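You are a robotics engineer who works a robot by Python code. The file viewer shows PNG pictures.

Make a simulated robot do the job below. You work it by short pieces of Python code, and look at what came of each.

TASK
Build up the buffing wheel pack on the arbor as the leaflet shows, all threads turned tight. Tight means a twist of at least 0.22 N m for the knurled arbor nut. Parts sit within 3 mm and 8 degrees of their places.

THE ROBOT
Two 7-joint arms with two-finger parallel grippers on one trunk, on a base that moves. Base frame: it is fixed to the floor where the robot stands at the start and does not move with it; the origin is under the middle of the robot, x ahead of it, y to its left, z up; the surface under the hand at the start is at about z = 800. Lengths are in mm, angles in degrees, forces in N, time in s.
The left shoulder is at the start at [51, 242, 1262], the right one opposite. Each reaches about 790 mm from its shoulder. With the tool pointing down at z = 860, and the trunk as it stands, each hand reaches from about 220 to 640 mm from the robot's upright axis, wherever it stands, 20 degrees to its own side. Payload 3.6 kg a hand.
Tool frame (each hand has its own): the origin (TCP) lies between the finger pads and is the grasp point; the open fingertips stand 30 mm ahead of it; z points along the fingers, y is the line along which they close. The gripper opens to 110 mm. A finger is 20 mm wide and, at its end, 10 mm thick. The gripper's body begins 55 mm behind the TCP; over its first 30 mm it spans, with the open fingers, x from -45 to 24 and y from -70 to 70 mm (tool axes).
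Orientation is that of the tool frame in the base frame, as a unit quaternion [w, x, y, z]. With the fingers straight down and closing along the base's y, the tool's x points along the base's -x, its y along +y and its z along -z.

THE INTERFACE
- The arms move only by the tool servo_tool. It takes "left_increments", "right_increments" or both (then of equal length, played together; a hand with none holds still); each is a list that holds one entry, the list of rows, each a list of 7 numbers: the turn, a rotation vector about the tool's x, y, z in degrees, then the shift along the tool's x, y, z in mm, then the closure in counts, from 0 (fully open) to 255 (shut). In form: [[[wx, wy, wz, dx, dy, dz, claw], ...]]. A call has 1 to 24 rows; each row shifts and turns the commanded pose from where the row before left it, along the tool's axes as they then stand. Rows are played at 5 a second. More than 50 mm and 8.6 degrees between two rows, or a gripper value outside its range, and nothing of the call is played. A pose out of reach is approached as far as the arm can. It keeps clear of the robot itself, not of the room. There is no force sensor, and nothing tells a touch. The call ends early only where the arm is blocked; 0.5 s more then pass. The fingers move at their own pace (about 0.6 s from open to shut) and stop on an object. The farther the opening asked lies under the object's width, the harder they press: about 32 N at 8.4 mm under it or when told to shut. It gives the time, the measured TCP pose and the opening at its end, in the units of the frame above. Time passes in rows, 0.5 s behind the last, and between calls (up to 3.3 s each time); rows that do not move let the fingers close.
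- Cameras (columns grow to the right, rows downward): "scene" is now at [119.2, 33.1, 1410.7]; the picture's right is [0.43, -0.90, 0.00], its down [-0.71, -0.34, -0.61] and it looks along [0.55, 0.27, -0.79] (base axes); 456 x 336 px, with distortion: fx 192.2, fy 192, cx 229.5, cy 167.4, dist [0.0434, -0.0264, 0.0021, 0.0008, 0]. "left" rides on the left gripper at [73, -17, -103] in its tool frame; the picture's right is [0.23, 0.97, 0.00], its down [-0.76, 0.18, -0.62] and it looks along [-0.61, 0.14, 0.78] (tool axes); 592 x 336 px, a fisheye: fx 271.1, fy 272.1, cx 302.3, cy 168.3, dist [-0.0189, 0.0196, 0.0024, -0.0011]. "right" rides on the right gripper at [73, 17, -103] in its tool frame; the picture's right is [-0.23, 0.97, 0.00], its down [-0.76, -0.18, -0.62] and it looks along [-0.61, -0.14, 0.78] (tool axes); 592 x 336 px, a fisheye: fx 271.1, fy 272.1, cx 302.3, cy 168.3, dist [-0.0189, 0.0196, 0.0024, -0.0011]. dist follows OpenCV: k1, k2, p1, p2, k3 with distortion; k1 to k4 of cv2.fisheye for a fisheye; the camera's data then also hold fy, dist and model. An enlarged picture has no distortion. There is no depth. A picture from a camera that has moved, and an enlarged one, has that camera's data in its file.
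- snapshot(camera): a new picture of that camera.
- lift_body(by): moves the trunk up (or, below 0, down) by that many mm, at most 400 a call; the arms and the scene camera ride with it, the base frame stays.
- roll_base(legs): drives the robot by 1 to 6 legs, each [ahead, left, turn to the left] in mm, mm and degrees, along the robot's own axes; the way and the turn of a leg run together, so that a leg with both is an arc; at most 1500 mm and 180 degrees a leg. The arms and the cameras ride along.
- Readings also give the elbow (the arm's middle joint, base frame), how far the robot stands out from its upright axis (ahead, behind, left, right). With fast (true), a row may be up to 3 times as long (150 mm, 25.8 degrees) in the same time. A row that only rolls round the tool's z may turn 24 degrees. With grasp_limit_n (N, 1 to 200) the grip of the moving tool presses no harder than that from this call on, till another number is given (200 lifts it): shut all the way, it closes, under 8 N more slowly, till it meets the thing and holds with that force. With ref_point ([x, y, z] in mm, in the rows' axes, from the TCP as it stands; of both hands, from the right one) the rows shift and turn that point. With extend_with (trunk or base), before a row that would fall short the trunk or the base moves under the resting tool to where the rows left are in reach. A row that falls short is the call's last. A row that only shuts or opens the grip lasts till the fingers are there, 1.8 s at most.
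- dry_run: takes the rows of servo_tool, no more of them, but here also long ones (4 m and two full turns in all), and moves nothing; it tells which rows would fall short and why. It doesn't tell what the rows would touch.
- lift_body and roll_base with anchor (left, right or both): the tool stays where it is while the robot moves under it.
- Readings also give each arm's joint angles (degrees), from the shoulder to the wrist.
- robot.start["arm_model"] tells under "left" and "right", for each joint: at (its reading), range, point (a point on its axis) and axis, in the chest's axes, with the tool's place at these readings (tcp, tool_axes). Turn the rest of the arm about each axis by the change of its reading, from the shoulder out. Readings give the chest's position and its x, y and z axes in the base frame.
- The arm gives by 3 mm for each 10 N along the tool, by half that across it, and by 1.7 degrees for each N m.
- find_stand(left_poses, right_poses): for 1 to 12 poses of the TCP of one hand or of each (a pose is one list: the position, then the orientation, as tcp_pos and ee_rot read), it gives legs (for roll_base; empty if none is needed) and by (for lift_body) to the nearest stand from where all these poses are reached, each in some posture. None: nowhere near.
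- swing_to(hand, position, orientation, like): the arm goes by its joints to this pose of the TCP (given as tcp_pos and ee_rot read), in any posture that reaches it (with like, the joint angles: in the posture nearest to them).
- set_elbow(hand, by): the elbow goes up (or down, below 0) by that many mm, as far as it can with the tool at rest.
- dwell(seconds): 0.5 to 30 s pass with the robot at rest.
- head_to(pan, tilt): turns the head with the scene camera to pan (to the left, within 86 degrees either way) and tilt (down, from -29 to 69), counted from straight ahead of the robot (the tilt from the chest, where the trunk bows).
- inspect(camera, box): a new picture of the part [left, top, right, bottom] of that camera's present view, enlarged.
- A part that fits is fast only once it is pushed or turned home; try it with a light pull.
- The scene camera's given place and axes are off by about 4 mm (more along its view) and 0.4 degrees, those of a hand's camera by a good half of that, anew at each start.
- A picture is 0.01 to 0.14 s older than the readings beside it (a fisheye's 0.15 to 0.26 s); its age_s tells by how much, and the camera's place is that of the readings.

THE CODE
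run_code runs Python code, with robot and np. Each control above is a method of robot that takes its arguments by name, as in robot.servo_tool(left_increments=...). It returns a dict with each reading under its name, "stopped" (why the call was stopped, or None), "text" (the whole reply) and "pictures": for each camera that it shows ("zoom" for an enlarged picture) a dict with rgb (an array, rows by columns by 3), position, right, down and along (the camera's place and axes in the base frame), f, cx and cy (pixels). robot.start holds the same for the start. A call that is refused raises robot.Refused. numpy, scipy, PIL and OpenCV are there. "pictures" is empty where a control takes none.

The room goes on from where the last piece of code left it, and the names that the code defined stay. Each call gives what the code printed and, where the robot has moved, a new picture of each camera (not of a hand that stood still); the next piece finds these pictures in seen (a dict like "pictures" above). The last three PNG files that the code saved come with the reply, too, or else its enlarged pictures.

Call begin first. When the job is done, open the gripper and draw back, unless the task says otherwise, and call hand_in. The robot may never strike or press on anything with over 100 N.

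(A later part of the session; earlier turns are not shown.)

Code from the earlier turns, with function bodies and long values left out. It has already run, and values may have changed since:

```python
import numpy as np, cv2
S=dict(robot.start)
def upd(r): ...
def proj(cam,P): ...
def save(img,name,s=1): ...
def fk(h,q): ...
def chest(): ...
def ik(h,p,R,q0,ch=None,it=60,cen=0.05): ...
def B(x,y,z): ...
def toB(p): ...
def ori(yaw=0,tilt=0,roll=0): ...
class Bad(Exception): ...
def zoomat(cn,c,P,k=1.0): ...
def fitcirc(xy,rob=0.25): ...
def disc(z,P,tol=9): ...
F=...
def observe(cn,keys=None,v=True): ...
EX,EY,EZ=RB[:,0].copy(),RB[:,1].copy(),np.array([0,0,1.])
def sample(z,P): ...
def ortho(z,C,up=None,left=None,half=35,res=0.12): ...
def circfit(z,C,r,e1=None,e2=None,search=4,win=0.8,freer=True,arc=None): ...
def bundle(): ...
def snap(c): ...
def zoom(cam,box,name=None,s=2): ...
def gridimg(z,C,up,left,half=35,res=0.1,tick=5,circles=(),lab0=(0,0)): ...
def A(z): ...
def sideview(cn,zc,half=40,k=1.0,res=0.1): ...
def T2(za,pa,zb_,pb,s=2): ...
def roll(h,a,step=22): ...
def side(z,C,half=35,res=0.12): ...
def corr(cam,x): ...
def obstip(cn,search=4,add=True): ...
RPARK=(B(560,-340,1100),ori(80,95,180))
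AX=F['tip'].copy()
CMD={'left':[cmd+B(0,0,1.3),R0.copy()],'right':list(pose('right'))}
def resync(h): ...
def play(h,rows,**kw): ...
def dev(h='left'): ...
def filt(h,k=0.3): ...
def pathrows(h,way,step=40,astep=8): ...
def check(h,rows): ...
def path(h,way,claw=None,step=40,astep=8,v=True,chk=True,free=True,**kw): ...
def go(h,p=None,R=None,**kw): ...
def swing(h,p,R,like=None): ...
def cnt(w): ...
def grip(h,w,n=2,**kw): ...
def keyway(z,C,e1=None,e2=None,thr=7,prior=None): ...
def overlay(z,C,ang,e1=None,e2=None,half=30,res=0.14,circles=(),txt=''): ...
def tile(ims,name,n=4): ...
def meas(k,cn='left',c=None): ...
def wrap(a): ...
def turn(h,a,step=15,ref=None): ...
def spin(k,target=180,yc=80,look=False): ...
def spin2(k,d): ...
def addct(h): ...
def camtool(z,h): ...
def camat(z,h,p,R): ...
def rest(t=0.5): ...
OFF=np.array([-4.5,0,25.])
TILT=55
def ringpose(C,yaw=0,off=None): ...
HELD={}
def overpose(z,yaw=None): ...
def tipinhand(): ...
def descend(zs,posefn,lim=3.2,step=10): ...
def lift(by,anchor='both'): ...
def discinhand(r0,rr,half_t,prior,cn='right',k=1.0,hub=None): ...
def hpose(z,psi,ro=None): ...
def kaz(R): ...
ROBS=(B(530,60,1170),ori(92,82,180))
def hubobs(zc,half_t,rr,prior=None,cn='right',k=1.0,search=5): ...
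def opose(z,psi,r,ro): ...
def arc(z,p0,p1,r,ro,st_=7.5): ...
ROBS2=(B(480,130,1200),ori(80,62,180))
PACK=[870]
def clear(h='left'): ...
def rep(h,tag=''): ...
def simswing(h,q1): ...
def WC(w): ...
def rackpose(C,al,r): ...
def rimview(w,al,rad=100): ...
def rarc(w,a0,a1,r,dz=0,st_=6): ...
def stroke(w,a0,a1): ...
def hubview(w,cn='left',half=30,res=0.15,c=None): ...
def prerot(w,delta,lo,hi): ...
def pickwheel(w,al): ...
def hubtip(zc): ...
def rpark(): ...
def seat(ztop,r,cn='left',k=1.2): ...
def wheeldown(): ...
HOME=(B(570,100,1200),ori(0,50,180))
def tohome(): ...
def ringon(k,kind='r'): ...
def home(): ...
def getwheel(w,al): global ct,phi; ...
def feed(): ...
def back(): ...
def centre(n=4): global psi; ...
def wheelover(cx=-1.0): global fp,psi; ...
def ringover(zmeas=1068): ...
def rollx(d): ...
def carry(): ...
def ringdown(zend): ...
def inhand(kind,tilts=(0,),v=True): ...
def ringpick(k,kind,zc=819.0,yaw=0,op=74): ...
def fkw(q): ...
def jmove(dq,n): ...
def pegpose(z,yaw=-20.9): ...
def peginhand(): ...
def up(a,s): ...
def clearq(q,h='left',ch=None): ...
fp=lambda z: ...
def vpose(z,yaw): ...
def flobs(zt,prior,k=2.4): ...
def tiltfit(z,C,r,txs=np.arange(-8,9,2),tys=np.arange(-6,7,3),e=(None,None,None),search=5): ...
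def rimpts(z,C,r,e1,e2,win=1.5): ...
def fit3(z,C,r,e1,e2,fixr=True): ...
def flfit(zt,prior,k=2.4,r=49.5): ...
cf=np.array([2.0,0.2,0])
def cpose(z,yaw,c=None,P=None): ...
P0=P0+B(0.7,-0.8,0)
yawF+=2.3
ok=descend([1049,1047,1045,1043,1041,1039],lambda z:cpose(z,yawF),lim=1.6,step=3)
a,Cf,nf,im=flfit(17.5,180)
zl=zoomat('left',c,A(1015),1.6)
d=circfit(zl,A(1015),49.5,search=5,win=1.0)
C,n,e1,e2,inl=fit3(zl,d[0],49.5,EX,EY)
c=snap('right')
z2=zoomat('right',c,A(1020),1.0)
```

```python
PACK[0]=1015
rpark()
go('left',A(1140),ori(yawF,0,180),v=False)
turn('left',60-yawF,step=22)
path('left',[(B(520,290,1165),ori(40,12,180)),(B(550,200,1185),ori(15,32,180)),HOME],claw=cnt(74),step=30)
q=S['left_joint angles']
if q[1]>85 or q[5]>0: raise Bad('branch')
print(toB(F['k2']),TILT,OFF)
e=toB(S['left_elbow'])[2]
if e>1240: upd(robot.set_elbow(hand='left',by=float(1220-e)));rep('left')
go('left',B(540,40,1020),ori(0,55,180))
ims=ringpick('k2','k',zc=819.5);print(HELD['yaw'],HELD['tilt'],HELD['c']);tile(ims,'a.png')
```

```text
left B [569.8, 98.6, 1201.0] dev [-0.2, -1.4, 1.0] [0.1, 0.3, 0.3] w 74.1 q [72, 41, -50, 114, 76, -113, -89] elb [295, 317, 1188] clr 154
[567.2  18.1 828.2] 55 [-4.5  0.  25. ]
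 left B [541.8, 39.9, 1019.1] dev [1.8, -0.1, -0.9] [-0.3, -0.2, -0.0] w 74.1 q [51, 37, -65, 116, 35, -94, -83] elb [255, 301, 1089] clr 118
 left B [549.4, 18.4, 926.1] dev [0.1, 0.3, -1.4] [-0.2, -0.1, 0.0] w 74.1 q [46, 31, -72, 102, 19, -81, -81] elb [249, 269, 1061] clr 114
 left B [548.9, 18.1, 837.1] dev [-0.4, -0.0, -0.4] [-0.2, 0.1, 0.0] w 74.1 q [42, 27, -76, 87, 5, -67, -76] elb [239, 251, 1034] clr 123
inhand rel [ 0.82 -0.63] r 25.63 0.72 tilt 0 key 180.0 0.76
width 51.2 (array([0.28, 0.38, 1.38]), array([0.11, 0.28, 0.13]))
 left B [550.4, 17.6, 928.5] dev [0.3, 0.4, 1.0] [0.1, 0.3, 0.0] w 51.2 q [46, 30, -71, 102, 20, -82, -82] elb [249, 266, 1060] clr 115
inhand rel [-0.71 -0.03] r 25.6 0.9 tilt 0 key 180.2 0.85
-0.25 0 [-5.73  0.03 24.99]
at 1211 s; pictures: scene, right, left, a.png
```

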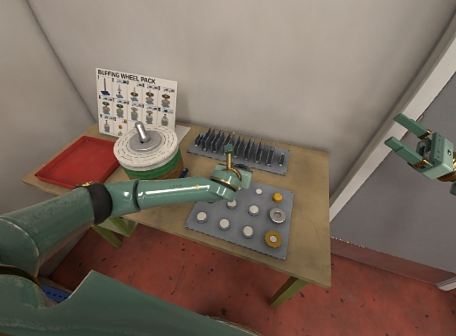

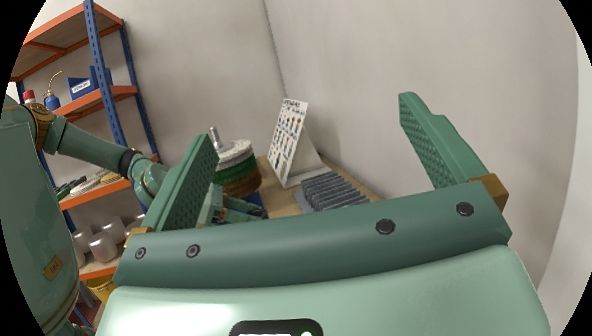

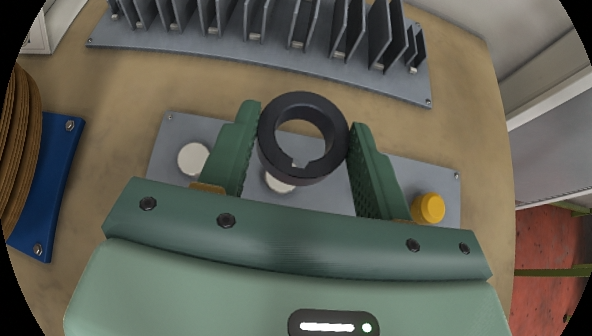

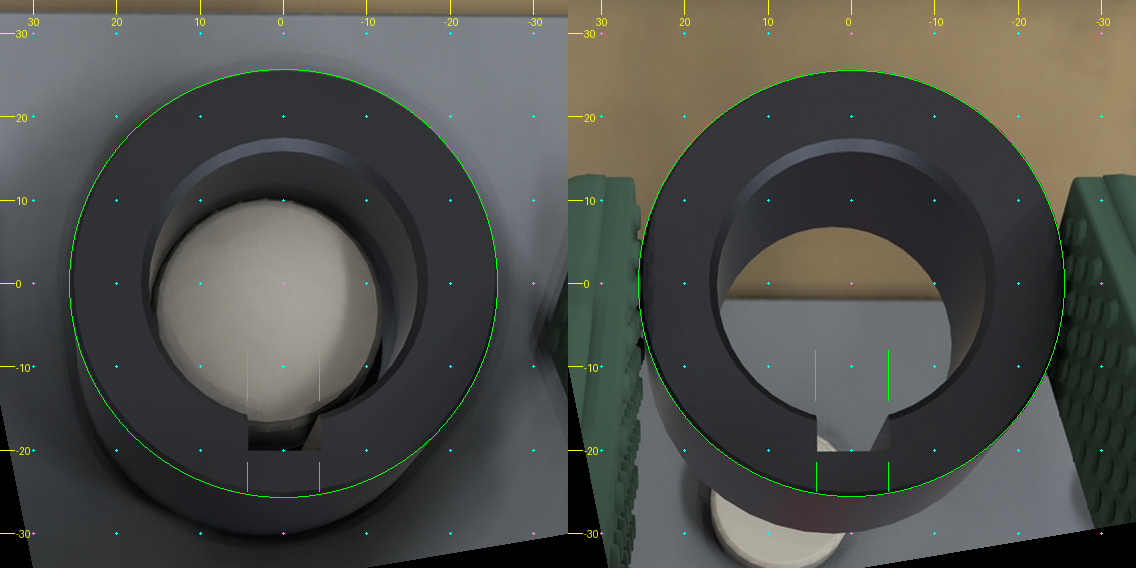

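```python
a=ringover(1066);tile([HELD['im'],a],'a.png');print(HELD['d'],HELD['yaw'])
```

```text
inhand rel [-0.66 -0.03] r 25.63 0.78 tilt 0 key 180.4 0.91
 left B [496.4, 327.5, 1086.3] dev [1.2, -0.5, 1.3] [0.1, -0.1, -0.2] w 51.2 q [32, 91, -41, 120, 48, -40, -112] elb [83, 445, 1262] clr 141
tip rel ring [-1.06  0.67 12.66] r 9.41 1.0
tip rel ring [ 1.31 -0.87 13.04] r 9.48 1.0
tip rel ring [ 0.9   0.54 13.04] r 9.51 1.0
[0.88 0.53 0.  ] -0.375
at 1221 s; pictures: scene, left, a.png
```

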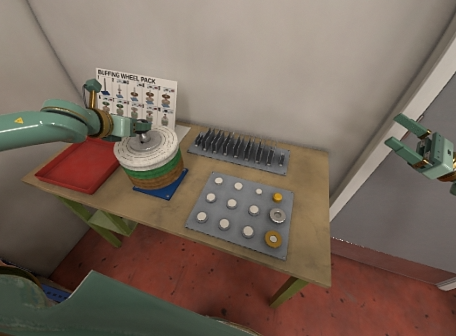

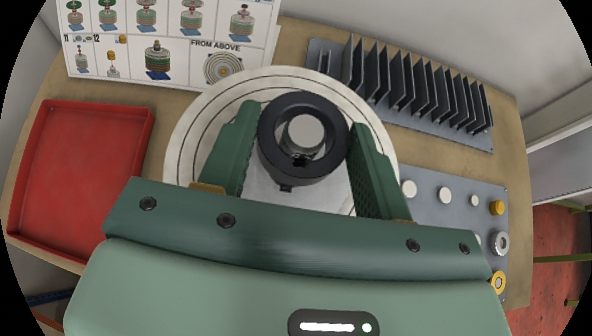

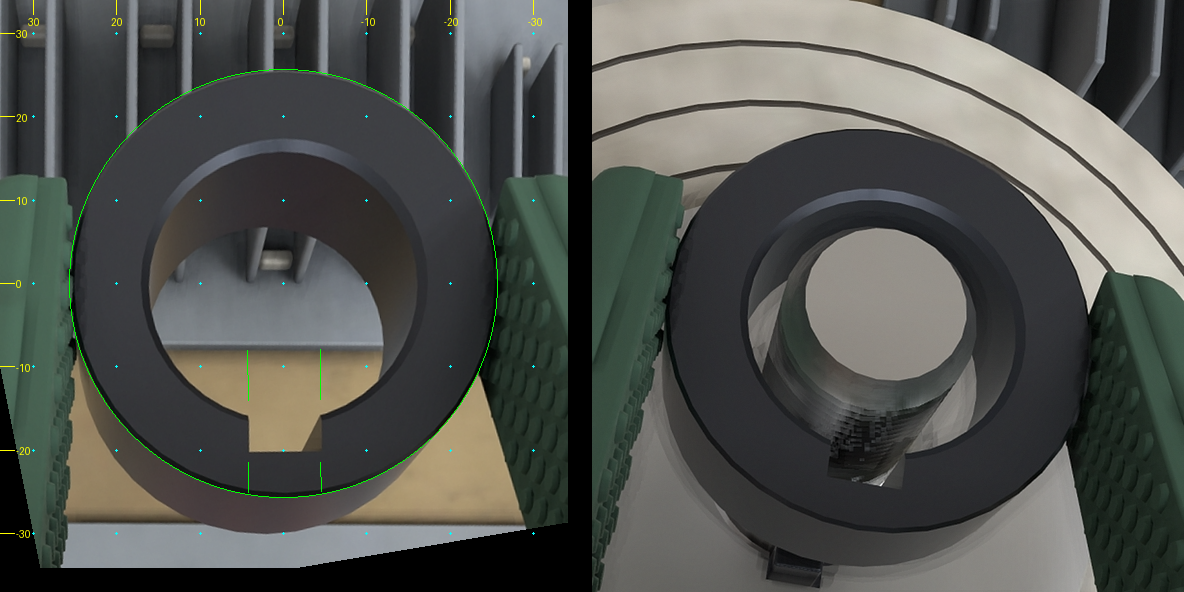

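```python
HELD['d']=HELD['d']*0.6
ok=descend([1054,1044,1039,1035,1032,1029,1026,1024.5],overpose,lim=3.4,step=6);rest()
o=inhand('k',(0,-3,3,-6,6));print(ok);tile([o[2]],'a.png')
```

```text
1054 [-0.8, 0.5, -0.3] [-0.3, -0.2, -0.3] [30, 90, -42, 119, 44, -39, -109]
1044 [-0.8, -0.8, -1.3] [-0.1, -0.2, -0.2] [30, 89, -43, 119, 42, -38, -108]
1039 [0.5, 0.9, -1.3] [-0.3, -0.1, -0.1] [29, 89, -43, 118, 40, -38, -108]
1035 [-1.1, 1.2, -1.3] [-0.2, -0.1, -0.0] [29, 89, -44, 118, 39, -37, -107]
1032 [-1.1, 0.3, 0.1] [-0.2, -0.1, -0.0] [29, 88, -44, 118, 39, -37, -107]
1029 [-0.9, 1.2, -1.4] [-0.2, -0.2, -0.3] [28, 88, -44, 118, 38, -37, -107]
1026 [-1.0, 0.8, -1.7] [-0.2, -0.0, -0.0] [28, 88, -44, 117, 37, -37, -106]
1024.5 [-1.0, 0.8, -0.3] [-0.1, -0.2, -0.2] [28, 88, -44, 117, 37, -37, -106]
inhand rel [-0.71 -0.01] r 25.56 0.74 tilt 0 key 180.5 0.69
True
at 1227 s; pictures: scene, left, a.png
```

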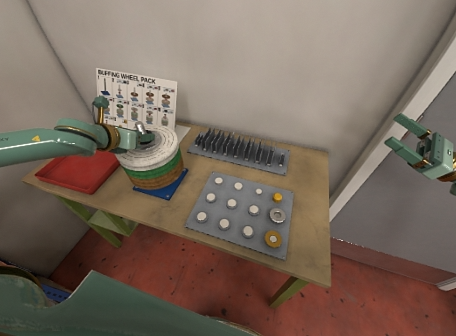

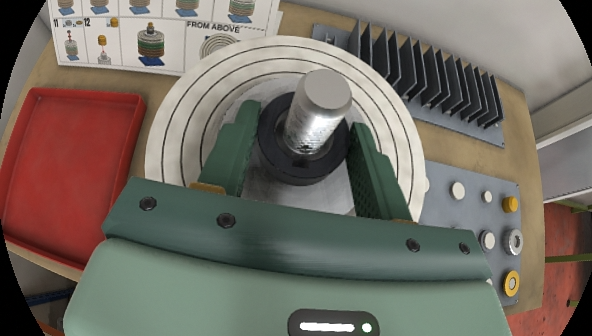

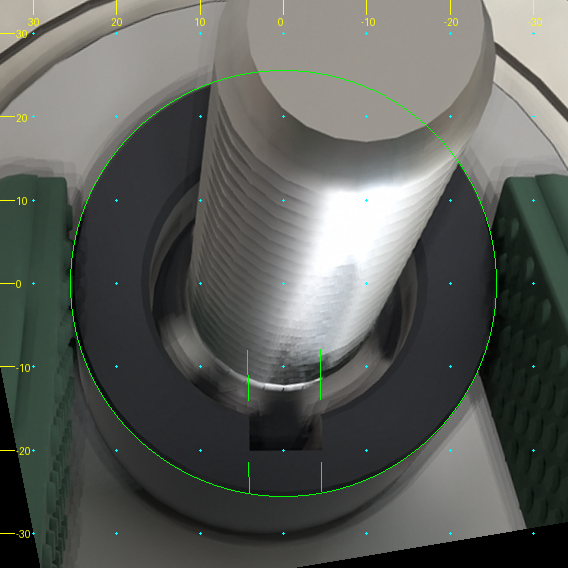

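```python
grip('left',76,3,grasp_limit_n=200)
p,R=CMD['left']
path('left',[(p+B(-12,0,14),R),(p+B(-45,0,60),R)],step=20);rest()
a=seat(1035,25.6)
c=snap('left')
u=proj(c,B(690,560,860))[0];print(u)
import cv2
save(c['rgb'],'b.png',2)
tile([a],'a.png')
```

```text
left B [451.3, 328.1, 1100.7] dev [0.5, -0.1, -2.8] [-0.1, -0.2, -0.1] w 76.4 q [29, 104, -45, 128, 37, -34, -97] elb [51, 439, 1326] clr 179
seat: off [-0.92  1.11  0.  ] r 25.65 0.73 implied dz -2.0
[163.24  48.96]
at 1229 s; pictures: scene, left, b.png, a.png
```

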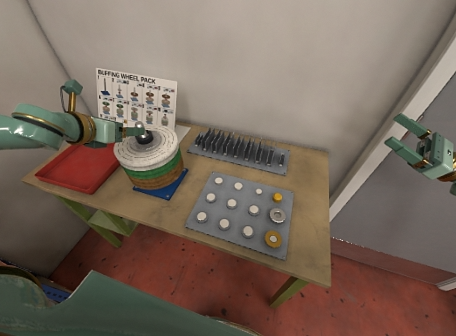

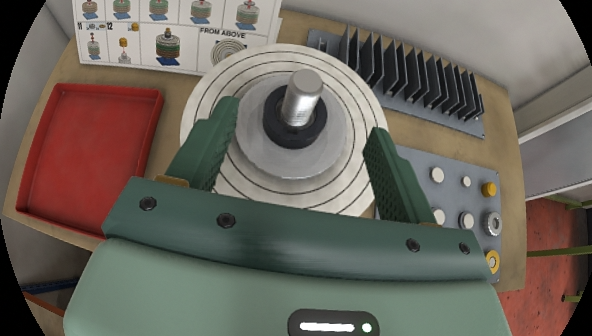

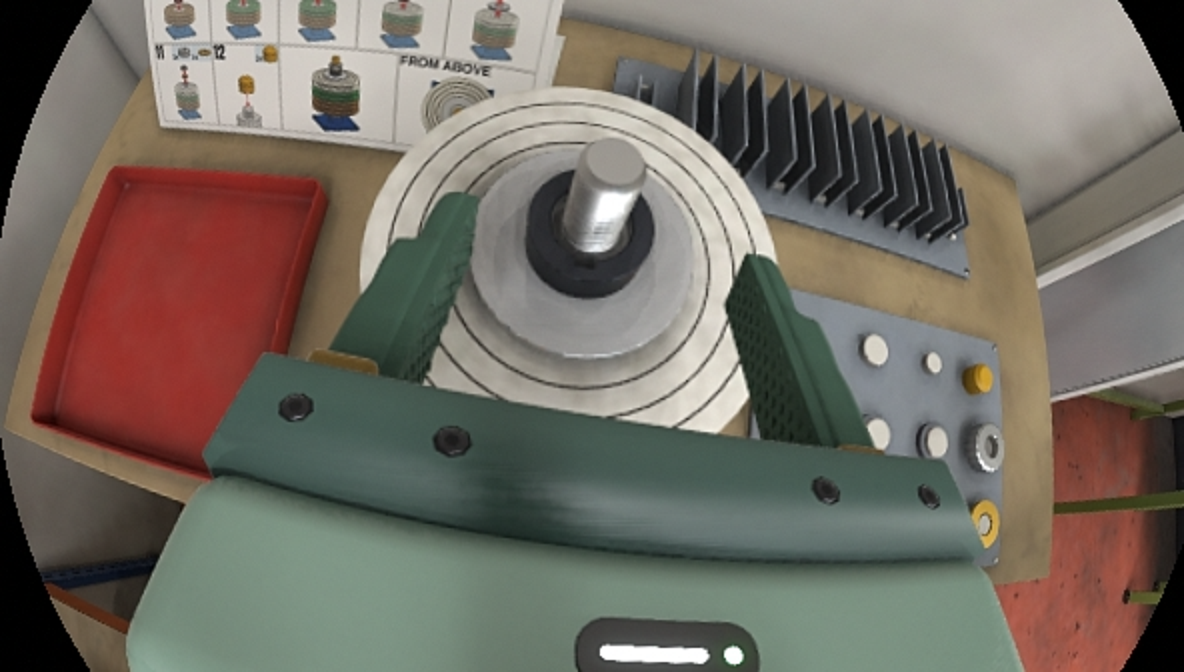

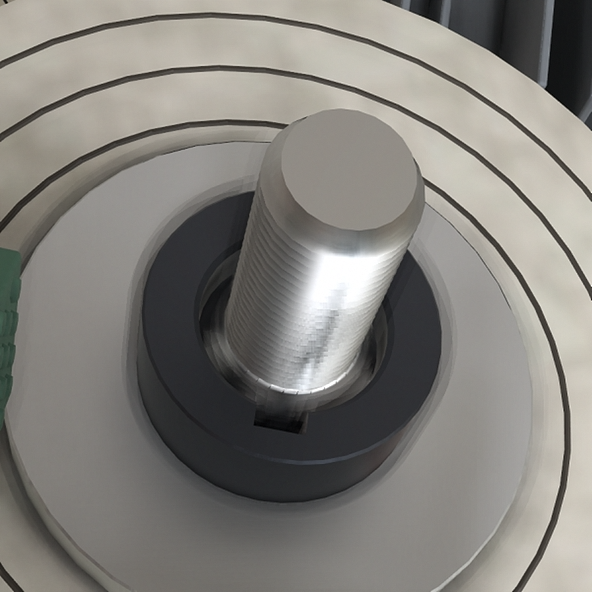

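```python
z1=zoom('left',[72,16,142,72]);z2=zoom('left',[136,14,206,76])
tile([up(z1['rgb'],1.5),up(z2['rgb'],1.5)],'a.png')
home()
```

```text
left B [490.4, 301.1, 1219.2] dev [0.4, 1.1, -0.8] [-0.1, -0.2, 0.1] w 50.2 q [10, 111, -5, 125, 74, -43, -111] elb [74, 422, 1379] clr 247
elbow left B [490.0, 300.9, 1219.1] dev [-0.1, 0.6, -0.7] [-0.1, -0.1, -0.1] w 50.2 q [1, 92, 16, 125, 80, -64, -118] elb [85, 444, 1284] clr 246
elbow left B [490.7, 300.8, 1219.0] dev [0.5, 0.5, -0.8] [-0.0, -0.1, -0.1] w 50.2 q [0, 92, 18, 125, 81, -65, -118] elb [85, 443, 1279] clr 247
elbow left B [490.3, 300.7, 1219.3] dev [0.2, 0.4, -0.5] [-0.1, -0.1, 0.0] w 50.2 q [-1, 92, 19, 125, 82, -66, -118] elb [86, 446, 1276] clr 247
[[490, 301, 1221], [490, 318, 1193], [501, 305, 1166], [520, 267, 1151], [541, 213, 1152], [558, 155, 1168], [568, 99, 1195]]
swing left B [570.6, 99.6, 1199.0] dev [0.6, -0.4, -1.0] [-0.2, 0.2, 0.1] w 50.2 q [82, 45, -61, 115, 78, -106, -87] elb [291, 334, 1219] clr 182
at 1237 s; pictures: scene, left, a.png
```

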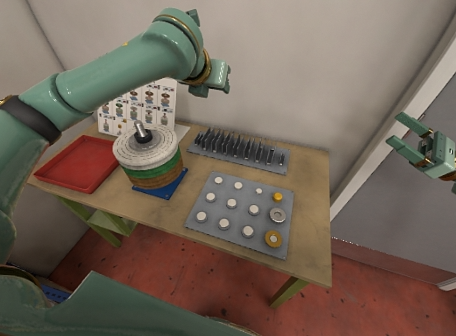

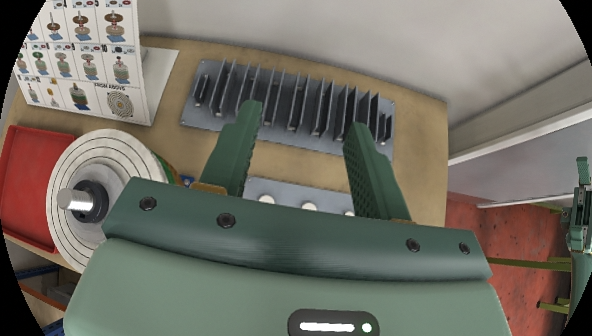

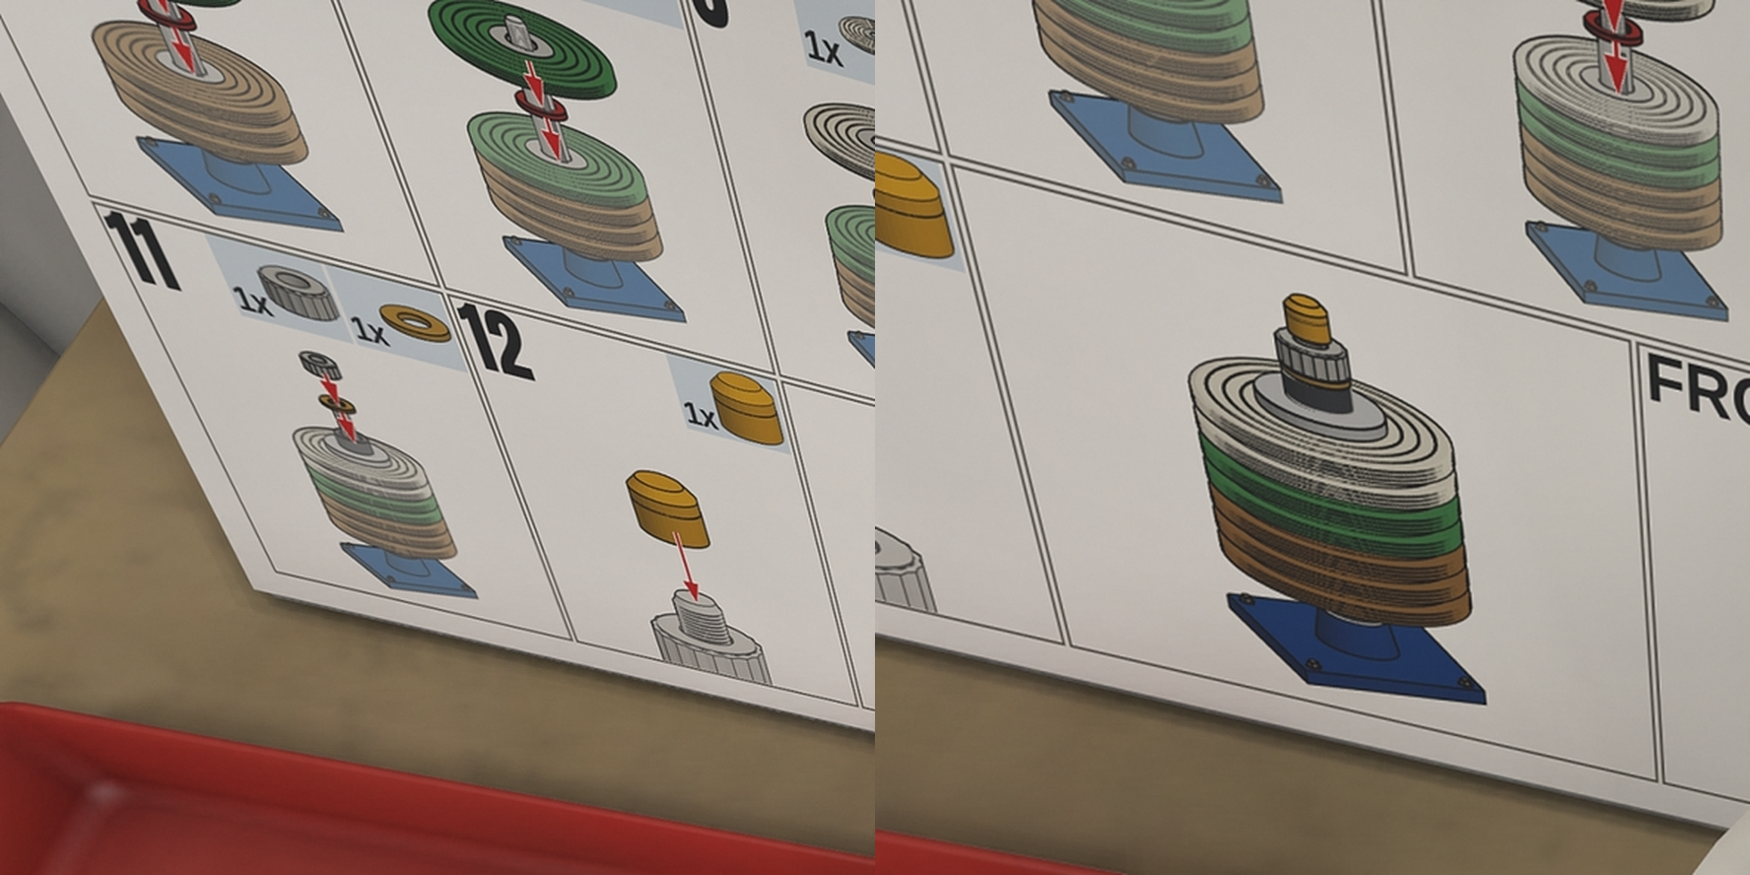

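```python
print({k:toB(F[k]).round(1) for k in ('ws','nut','cap','em','tip')})
cp,cR=chest();print(toB(cp))
for dx,dy in[(0,0),(50,0),(40,-80)]:
    ch=(cp+B(dx,dy,0),cR);print('base shift',dx,dy)
    for k,z in[('ws',845),('nut',840),('cap',840)]:
        P=np.array([F[k][0],F[k][1],z])
        q,ok,mg=ik('left',P,ori(45,0,180),[60,10,-70,60,90,-90,-30],ch);print(k,ok,round(mg),np.round(q).astype(int).tolist(),clearq(q,ch=ch))
    for z in (1060,1140):
        q,ok,mg=ik('left',A(z),ori(90,0,180),[86,60,-65,80,131,-134,-35],ch);print(z,ok,round(mg),np.round(q).astype(int).tolist(),clearq(q,ch=ch))
```

```text
{'ws': array([ 401.1, -144.6,  820.7]), 'nut': array([ 483., -145.,  830.]), 'cap': array([ 565.6, -145.4,  835. ]), 'em': array([566. , -63.7, 818.6]), 'tip': array([ 512.4,  327.9, 1079. ])}
[  38.29 -108.49 1262.  ]
base shift 0 0
ws True 27 [59, 4, -86, 80, 86, -103, -27] (139, array([ 311.,  127., 1077.]), array([ 401., -145., 1035.]))
nut True 19 [61, -4, -79, 56, 84, -97, -47] (171, array([ 317.,   84., 1092.]), array([ 483., -145., 1030.]))
cap False 8 [64, -15, -65, 26, 73, -89, -69] (225, array([ 317.,   26., 1120.]), array([ 543., -134., 1035.]))
1060 True 42 [83, 61, -74, 81, 122, -116, -33] (121, array([ 231.,  393., 1232.]), array([ 512.,  328., 1250.]))
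1140 True 30 [101, 61, -86, 79, 134, -124, -28] (196, array([ 234.,  391., 1281.]), array([ 512.,  328., 1330.]))
base shift 50 0
ws True 29 [57, 6, -90, 91, 85, -105, -16] (100, array([ 356.,  139., 1069.]), array([ 401., -145., 1035.]))
nut True 25 [59, 2, -83, 72, 85, -101, -34] (119, array([ 363.,  113., 1079.]), array([ 483., -145., 1030.]))
cap True 13 [63, -10, -76, 40, 83, -93, -57] (175, array([ 369.,   52., 1107.]), array([ 566., -145., 1030.]))
1060 True 41 [81, 70, -74, 95, 123, -114, -29] (121, array([ 237.,  417., 1236.]), array([ 512.,  328., 1250.]))
1140 True 28 [102, 70, -86, 93, 136, -124, -23] (196, array([ 242.,  416., 1278.]), array([ 512.,  328., 1330.]))
base shift 40 -80
ws True 43 [57, 20, -88, 101, 85, -104, -21] (117, array([ 335.,  135., 1073.]), array([ 401., -145., 1035.]))
nut True 38 [58, 15, -82, 82, 86, -100, -37] (133, array([ 348.,  106., 1079.]), array([ 483., -145., 1030.]))
cap True 28 [62, 5, -75, 56, 85, -96, -57] (173, array([ 364.,   51., 1095.]), array([ 566., -145., 1030.]))
1060 True 42 [77, 71, -68, 80, 122, -116, -44] (121, array([ 224.,  338., 1232.]), array([ 512.,  328., 1250.]))
1140 True 30 [99, 70, -82, 78, 134, -127, -37] (195, array([ 229.,  337., 1273.]), array([ 512.,  328., 1330.]))
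at 1237 s; pictures: none, as the robot has not moved
```

```python
path('left',[(B(520,0,1100),ori(0,25,180)),(B(450,-120,980),ori(0,0,180))],claw=cnt(76),step=35)
go('left',B(455,-145,920),ori(0,0,180));rest()
c=snap('left');V1={k:zoomat('left',c,F[k],1.0) for k in('ws','nut','cap')}
tile([V1[k]['rgb'] for k in V1 if V1[k]],'a.png')
```

```text
left B [449.7, -119.6, 978.9] dev [-0.3, 0.4, -1.1] [0.3, -0.2, -0.2] w 76.4 q [76, 9, -82, 88, 109, -115, -65] elb [352, 154, 1157] clr 142
 left B [453.6, -145.0, 919.1] dev [-1.4, -0.0, -0.9] [-0.1, 0.0, 0.0] w 76.4 q [69, 3, -82, 77, 98, -109, -73] elb [342, 118, 1124] clr 147
at 1241 s; pictures: scene, left, a.png
```

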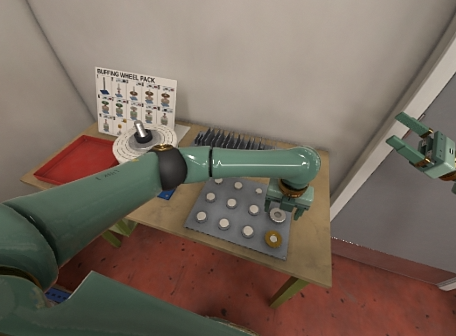

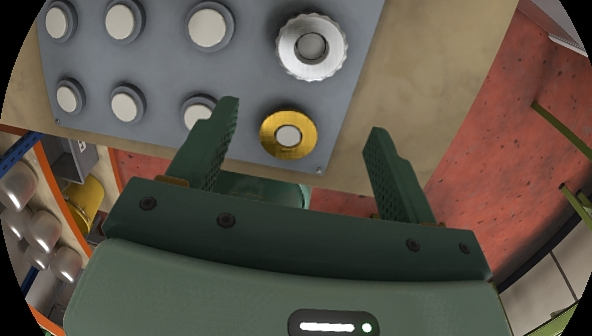

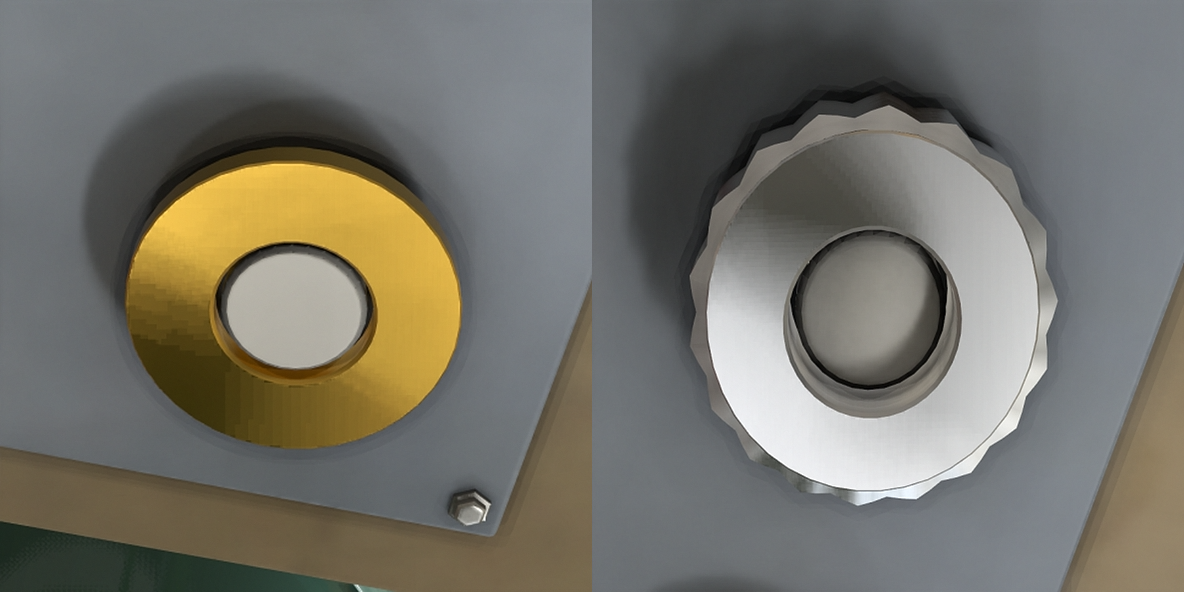

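```python
go('left',B(440,-145,900),ori(90,0,180),step=20);rest()
c=snap('left');V2={k:zoomat('left',c,F[k],1.0) for k in('ws','nut','cap')}
def tri2(zs,C,r,zr,search=5):
    for zz in zr:
        o=[circfit(z,np.array([C[0],C[1],zz]),r,search=search,win=1.2) for z in zs]
        print(zz,[(toB(d[0]).round(1).tolist()[:2],round(d[1],2),round(d[2],2)) if d else None for d in o])
tri2([V1['ws'],V2['ws']],F['ws'],25.8,(818,820,822,824))
tri2([V1['nut'],V2['nut']],F['nut'],24.5,(826,829,832))
tile([V2[k]['rgb'] for k in V2 if V2[k]],'a.png')
```

```text
left B [441.0, -143.7, 900.2] dev [1.0, 1.3, 0.2] [0.1, -0.1, 0.2] w 76.4 q [70, 4, -88, 79, 97, -103, 18] elb [343, 125, 1128] clr 144
818 [([397.9, -143.5], 26.18, 0.99), ([400.2, -146.8], 26.05, 0.89)]
820 [([399.2, -143.3], 25.93, 0.99), ([400.4, -146.0], 25.77, 0.9)]
822 [([400.4, -143.2], 25.68, 1.0), ([400.6, -145.2], 25.5, 0.9)]
824 [([401.7, -143.0], 25.42, 0.98), ([400.9, -144.4], 25.21, 0.9)]
826 [([482.7, -143.8], 24.25, 0.76), ([483.9, -147.0], 24.35, 0.62)]
829 [([483.4, -143.6], 23.88, 0.78), ([483.4, -146.8], 24.75, 0.28)]
832 [([485.0, -144.3], 24.75, 0.33), ([482.9, -144.1], 24.57, 0.34)]
at 1244 s; pictures: scene, left, a.png
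```

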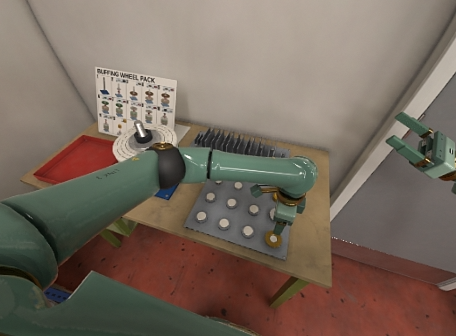

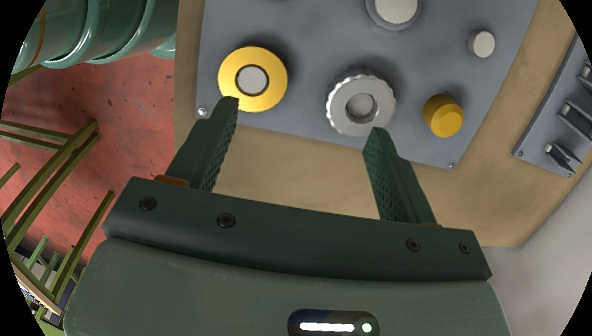

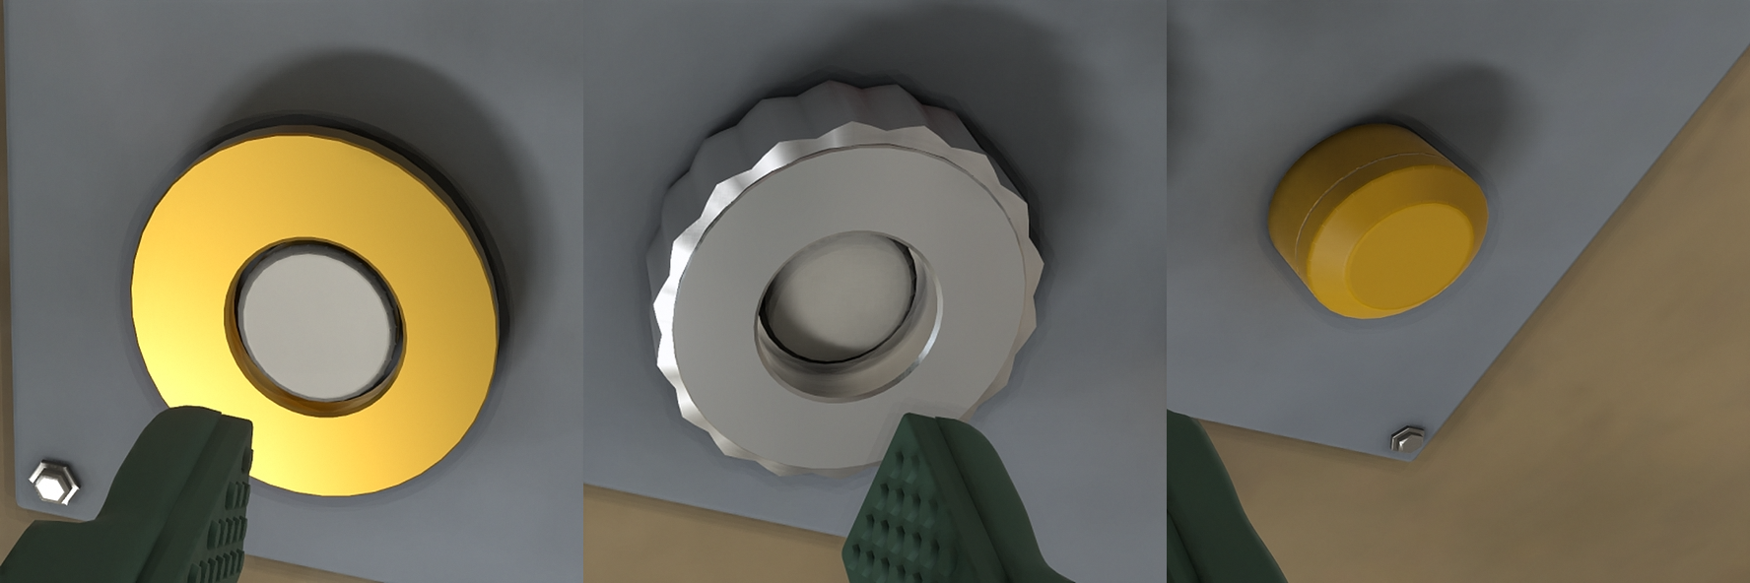

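```python
F['ws']=B(400.5,-144.4,821.5)
def vfit(zt,r,k=1.4,tilt=False,search=4):
    """circle in the tool frame, face at tool z = zt"""
    p,R=CMD['left'];c=camtool(snap('left'),'left');C0=np.array([0,0,zt]);e1=np.array([1.,0,0]);e2=np.array([0,-1.,0])
    z=camtool(zoomat('left',c,C0,k),'left');d=circfit(z,C0,r,e1,e2,search=search,win=1.0)
    print('vfit',d[0].round(2),'r',round(d[1],2),round(d[2],2),end=' ')
    if tilt:
        C,n,f1,f2,inl=fit3(z,d[0],r,e1,e2);print('| 3d',C.round(2),np.degrees(np.arcsin(n[:2])).round(1),round(inl,2),end='')
    print()
    return d,overlay(z,d[0],None,e1,e2,half=r+10,res=(r+10)/300,circles=[d[1]]),z
Rw=ori(45,0,180)
go('left',F['ws']+[0,0,70],Rw,claw=cnt(70),step=20)
go('left',F['ws']+[0,0,38],Rw,step=12);rest()
d,im,z=vfit(38,25.7,tilt=True)
c=snap('right');z2=zoomat('right',c,F['ws'],1.0)
tile([im]+([z2['rgb']] if z2 else []),'a.png')
```

```text
left B [401.0, -145.0, 893.1] dev [0.5, -0.6, 1.6] [0.1, -0.2, -0.2] w 70.5 q [67, 6, -89, 87, 95, -105, -20] elb [334, 135, 1110] clr 134
 left B [402.7, -143.9, 859.5] dev [2.2, 0.5, 0.0] [0.0, -0.1, -0.0] w 70.5 q [64, 5, -90, 83, 90, -101, -24] elb [322, 134, 1096] clr 135
vfit [ 0.16  0.72 38.  ] r 25.49 1.0 | 3d [-0.52  0.89 39.3 ] [0.2 0. ] 1.0
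at 1247 s; pictures: scene, left, a.png
```

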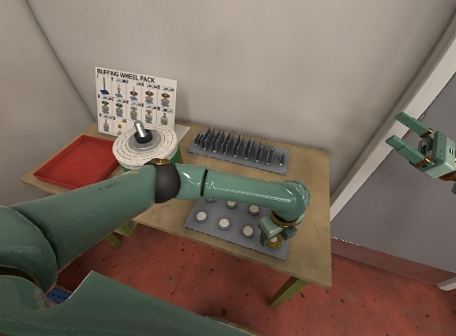

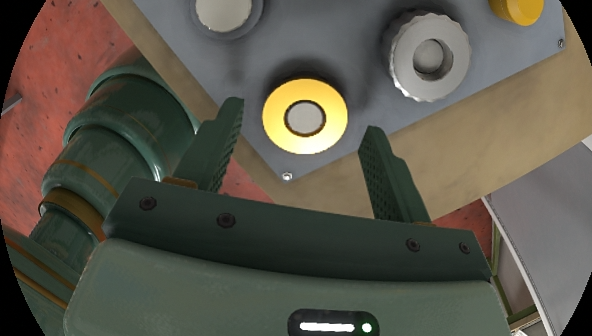

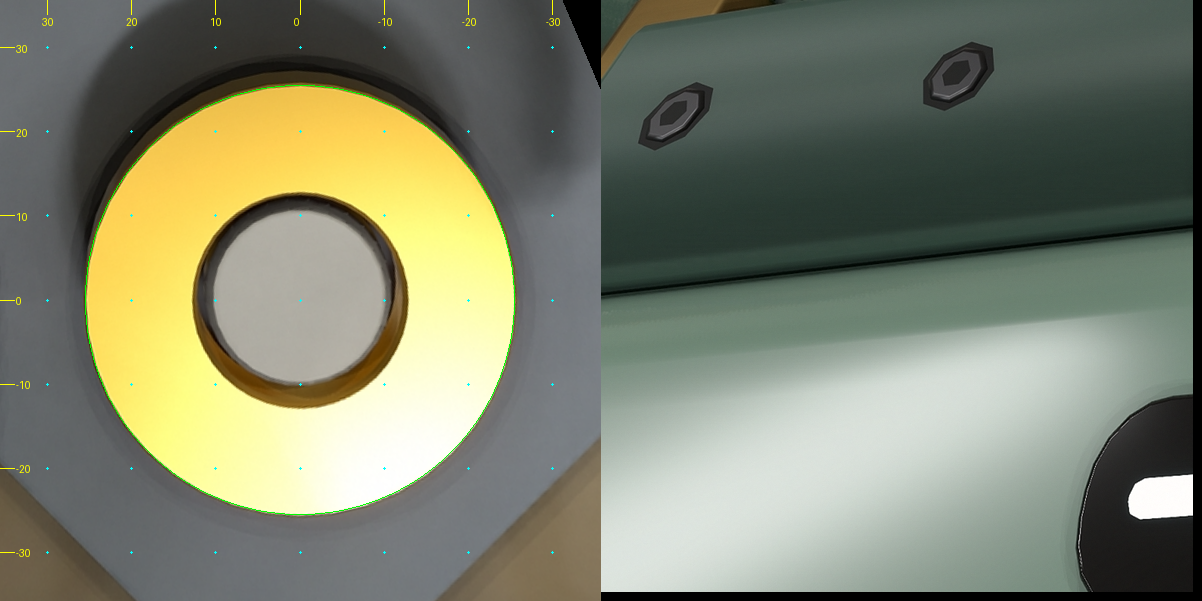

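```python
p,R=CMD['left'];p=p+R@[0,0.6,0];p[2]=843.5
go('left',p,R,step=6,free=False);rest()
d,im,z=vfit(23,25.7,tilt=True)
w=grip('left',0,3,grasp_limit_n=25);print('width',w,dev())
go('left',p+[0,0,12],R,step=4,free=False);go('left',p+[0,0,70],R,step=20);rest()
d,im2,z=vfit(23,25.7,tilt=True)
tile([im,im2],'a.png')
```

```text
left B [401.3, -146.5, 845.0] dev [-0.3, -1.9, 1.5] [-0.1, 0.0, -0.0] w 70.5 q [62, 5, -90, 81, 88, -99, -26] elb [318, 130, 1090] clr 137
vfit [ 0.84 -0.18 23.  ] r 25.59 1.0 | 3d [ 0.46 -0.08 23.65] [0.1 0. ] 1.0
width 50.7 (array([-0.64, -1.98,  1.8 ]), array([-0.01,  0.03, -0.02]))
 left B [400.2, -145.9, 856.8] dev [-1.4, -1.2, 1.3] [-0.1, 0.0, -0.0] w 50.7 q [62, 5, -89, 83, 90, -102, -24] elb [322, 130, 1091] clr 135
 left B [401.5, -145.3, 915.6] dev [-0.1, -0.7, 2.1] [-0.1, 0.0, -0.0] w 50.7 q [69, 6, -88, 90, 99, -108, -17] elb [342, 139, 1122] clr 133
vfit [ 1.02  0.15 23.  ] r 25.57 0.88 | 3d [ 0.53  0.22 23.82] [ 0.1 -0.3] 0.88
at 1252 s; pictures: scene, left, a.png
```

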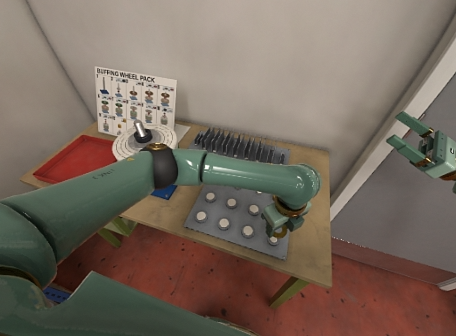

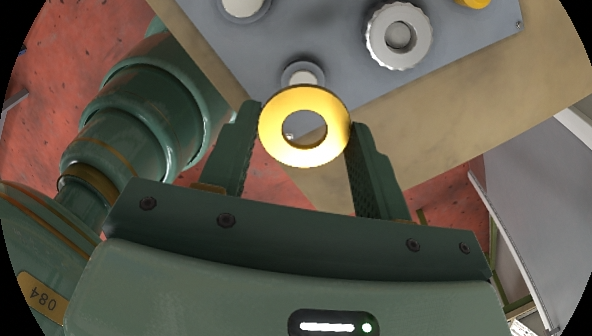

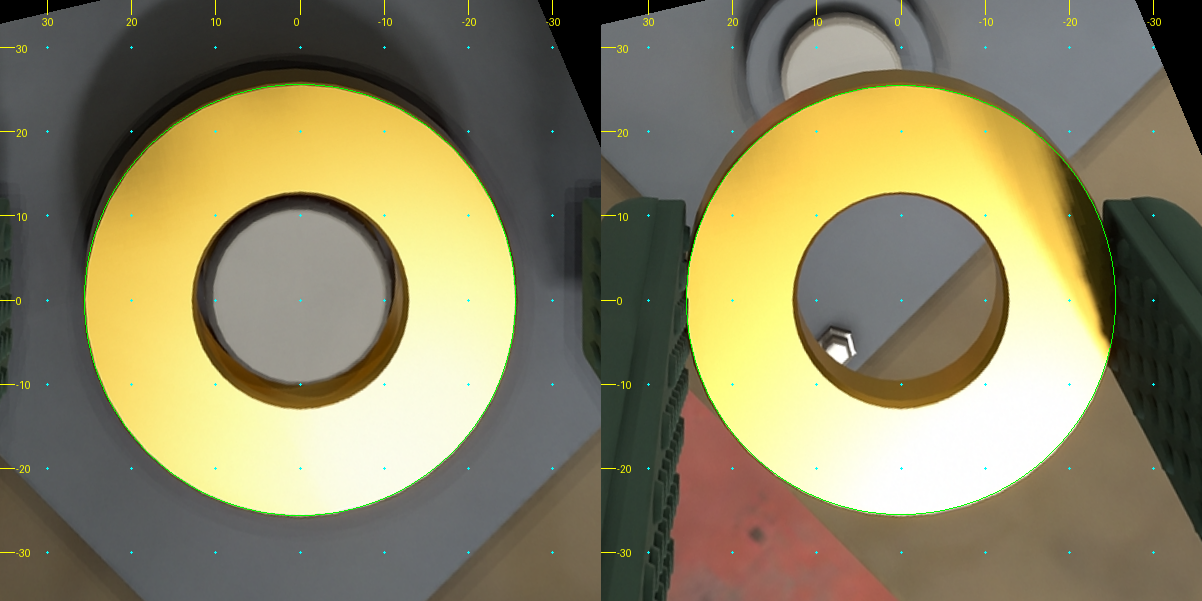

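```python
cw=np.array([0.7,0.2,0.])
path('left',[(B(430,-110,1040),Rw),(B(490,20,1145),Rw),(B(515,200,1150),Rw),(A(1145),Rw)],step=35)
q=S['left_joint angles']
path('right',[RPARK,ROBS,ROBS2],v=False)
P0=AX.copy()
wp=lambda z:cpose(z,45,c=cw)
go('left',*wp(1125),step=15);go('left',*wp(1113),step=6,free=False);rest()
def tipv(ztip=1079,arc=None,k=1.2,r=9.5,search=5):
    p,R=CMD['left'];zt=p[2]+0.6*dev()[0][2]-ztip;c=camtool(snap('left'),'left');C0=np.array([0,0,zt]);e1=np.array([1.,0,0]);e2=np.array([0,-1.,0])
    z=camtool(zoomat('left',c,C0,k),'left');d=circfit(z,C0,r,e1,e2,search=search,win=0.8,arc=arc,freer=arc is None)
    print('tip in tool',d and (d[0].round(2),round(d[1],2),round(d[2],2)))
    return d,overlay(z,d[0] if d else C0,None,e1,e2,half=24,res=0.08,circles=[r]),z
d,im,z=tipv(arc=(100,260))
c=snap('right');z2=zoomat('right',c,A(1080),1.0)
tile([im,z2['rgb']],'a.png')
```

```text
left B [512.2, 328.1, 1148.1] dev [-0.2, 0.2, 3.1] [-0.1, -0.0, -0.0] w 50.7 q [89, 59, -66, 79, 136, -138, -64] elb [242, 388, 1251] clr 190
 left B [511.3, 326.7, 1124.3] dev [-0.5, -0.8, -0.7] [0.0, 0.0, -0.0] w 50.7 q [84, 60, -63, 80, 132, -135, -66] elb [239, 386, 1240] clr 171
 left B [511.4, 328.6, 1112.3] dev [-0.4, 1.1, -0.7] [-0.1, -0.0, 0.1] w 50.7 q [82, 60, -62, 81, 130, -133, -68] elb [238, 389, 1232] clr 161
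tip in tool (array([ 0.95,  1.26, 33.7 ]), 9.5, 0.54)
at 1263 s; pictures: scene, right, left, a.png
```

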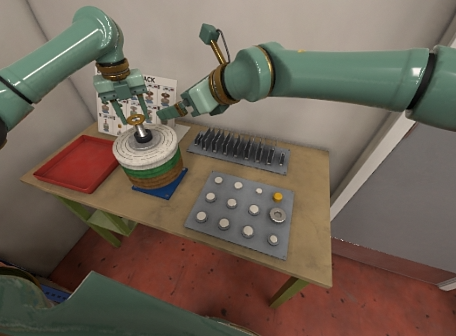

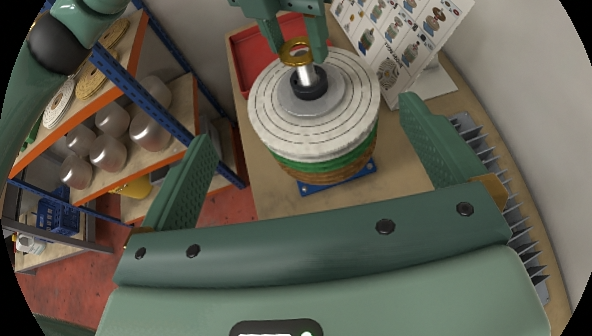

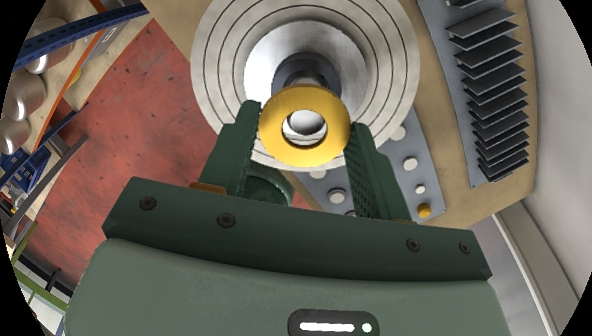

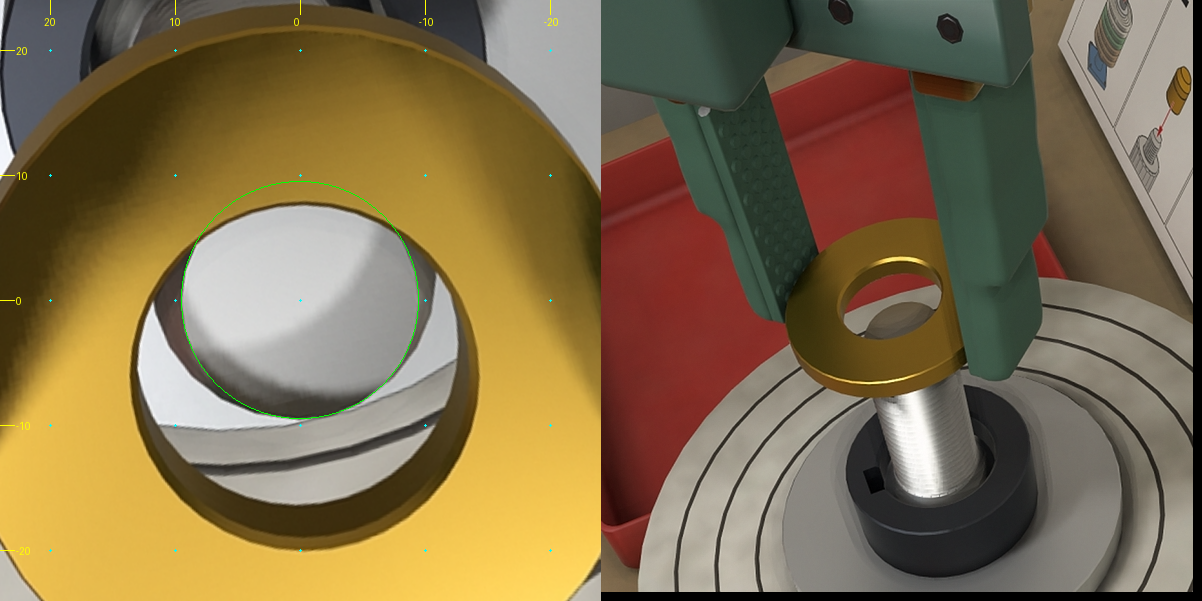

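```python
P0=P0+Rw@(0.8*np.array([0.25,1.06,0]))
go('left',*wp(1106),step=4,free=False);rest()
d,im,z=tipv()
d2,im2,z=vfit(23.5,25.7,tilt=True)
tile([im,im2],'a.png')
```

```text
left B [511.9, 329.0, 1106.0] dev [-0.6, 1.9, 0.0] [-0.1, -0.0, -0.0] w 50.7 q [81, 60, -62, 81, 128, -132, -69] elb [238, 389, 1227] clr 154
tip in tool (array([ 0.21,  0.48, 27.  ]), 9.51, 1.0)
vfit [ 0.82  0.15 23.5 ] r 25.89 0.54 | 3d [ 1.04  0.25 22.97] [0.3 0.7] 0.67
at 1264 s; pictures: scene, left, a.png
```

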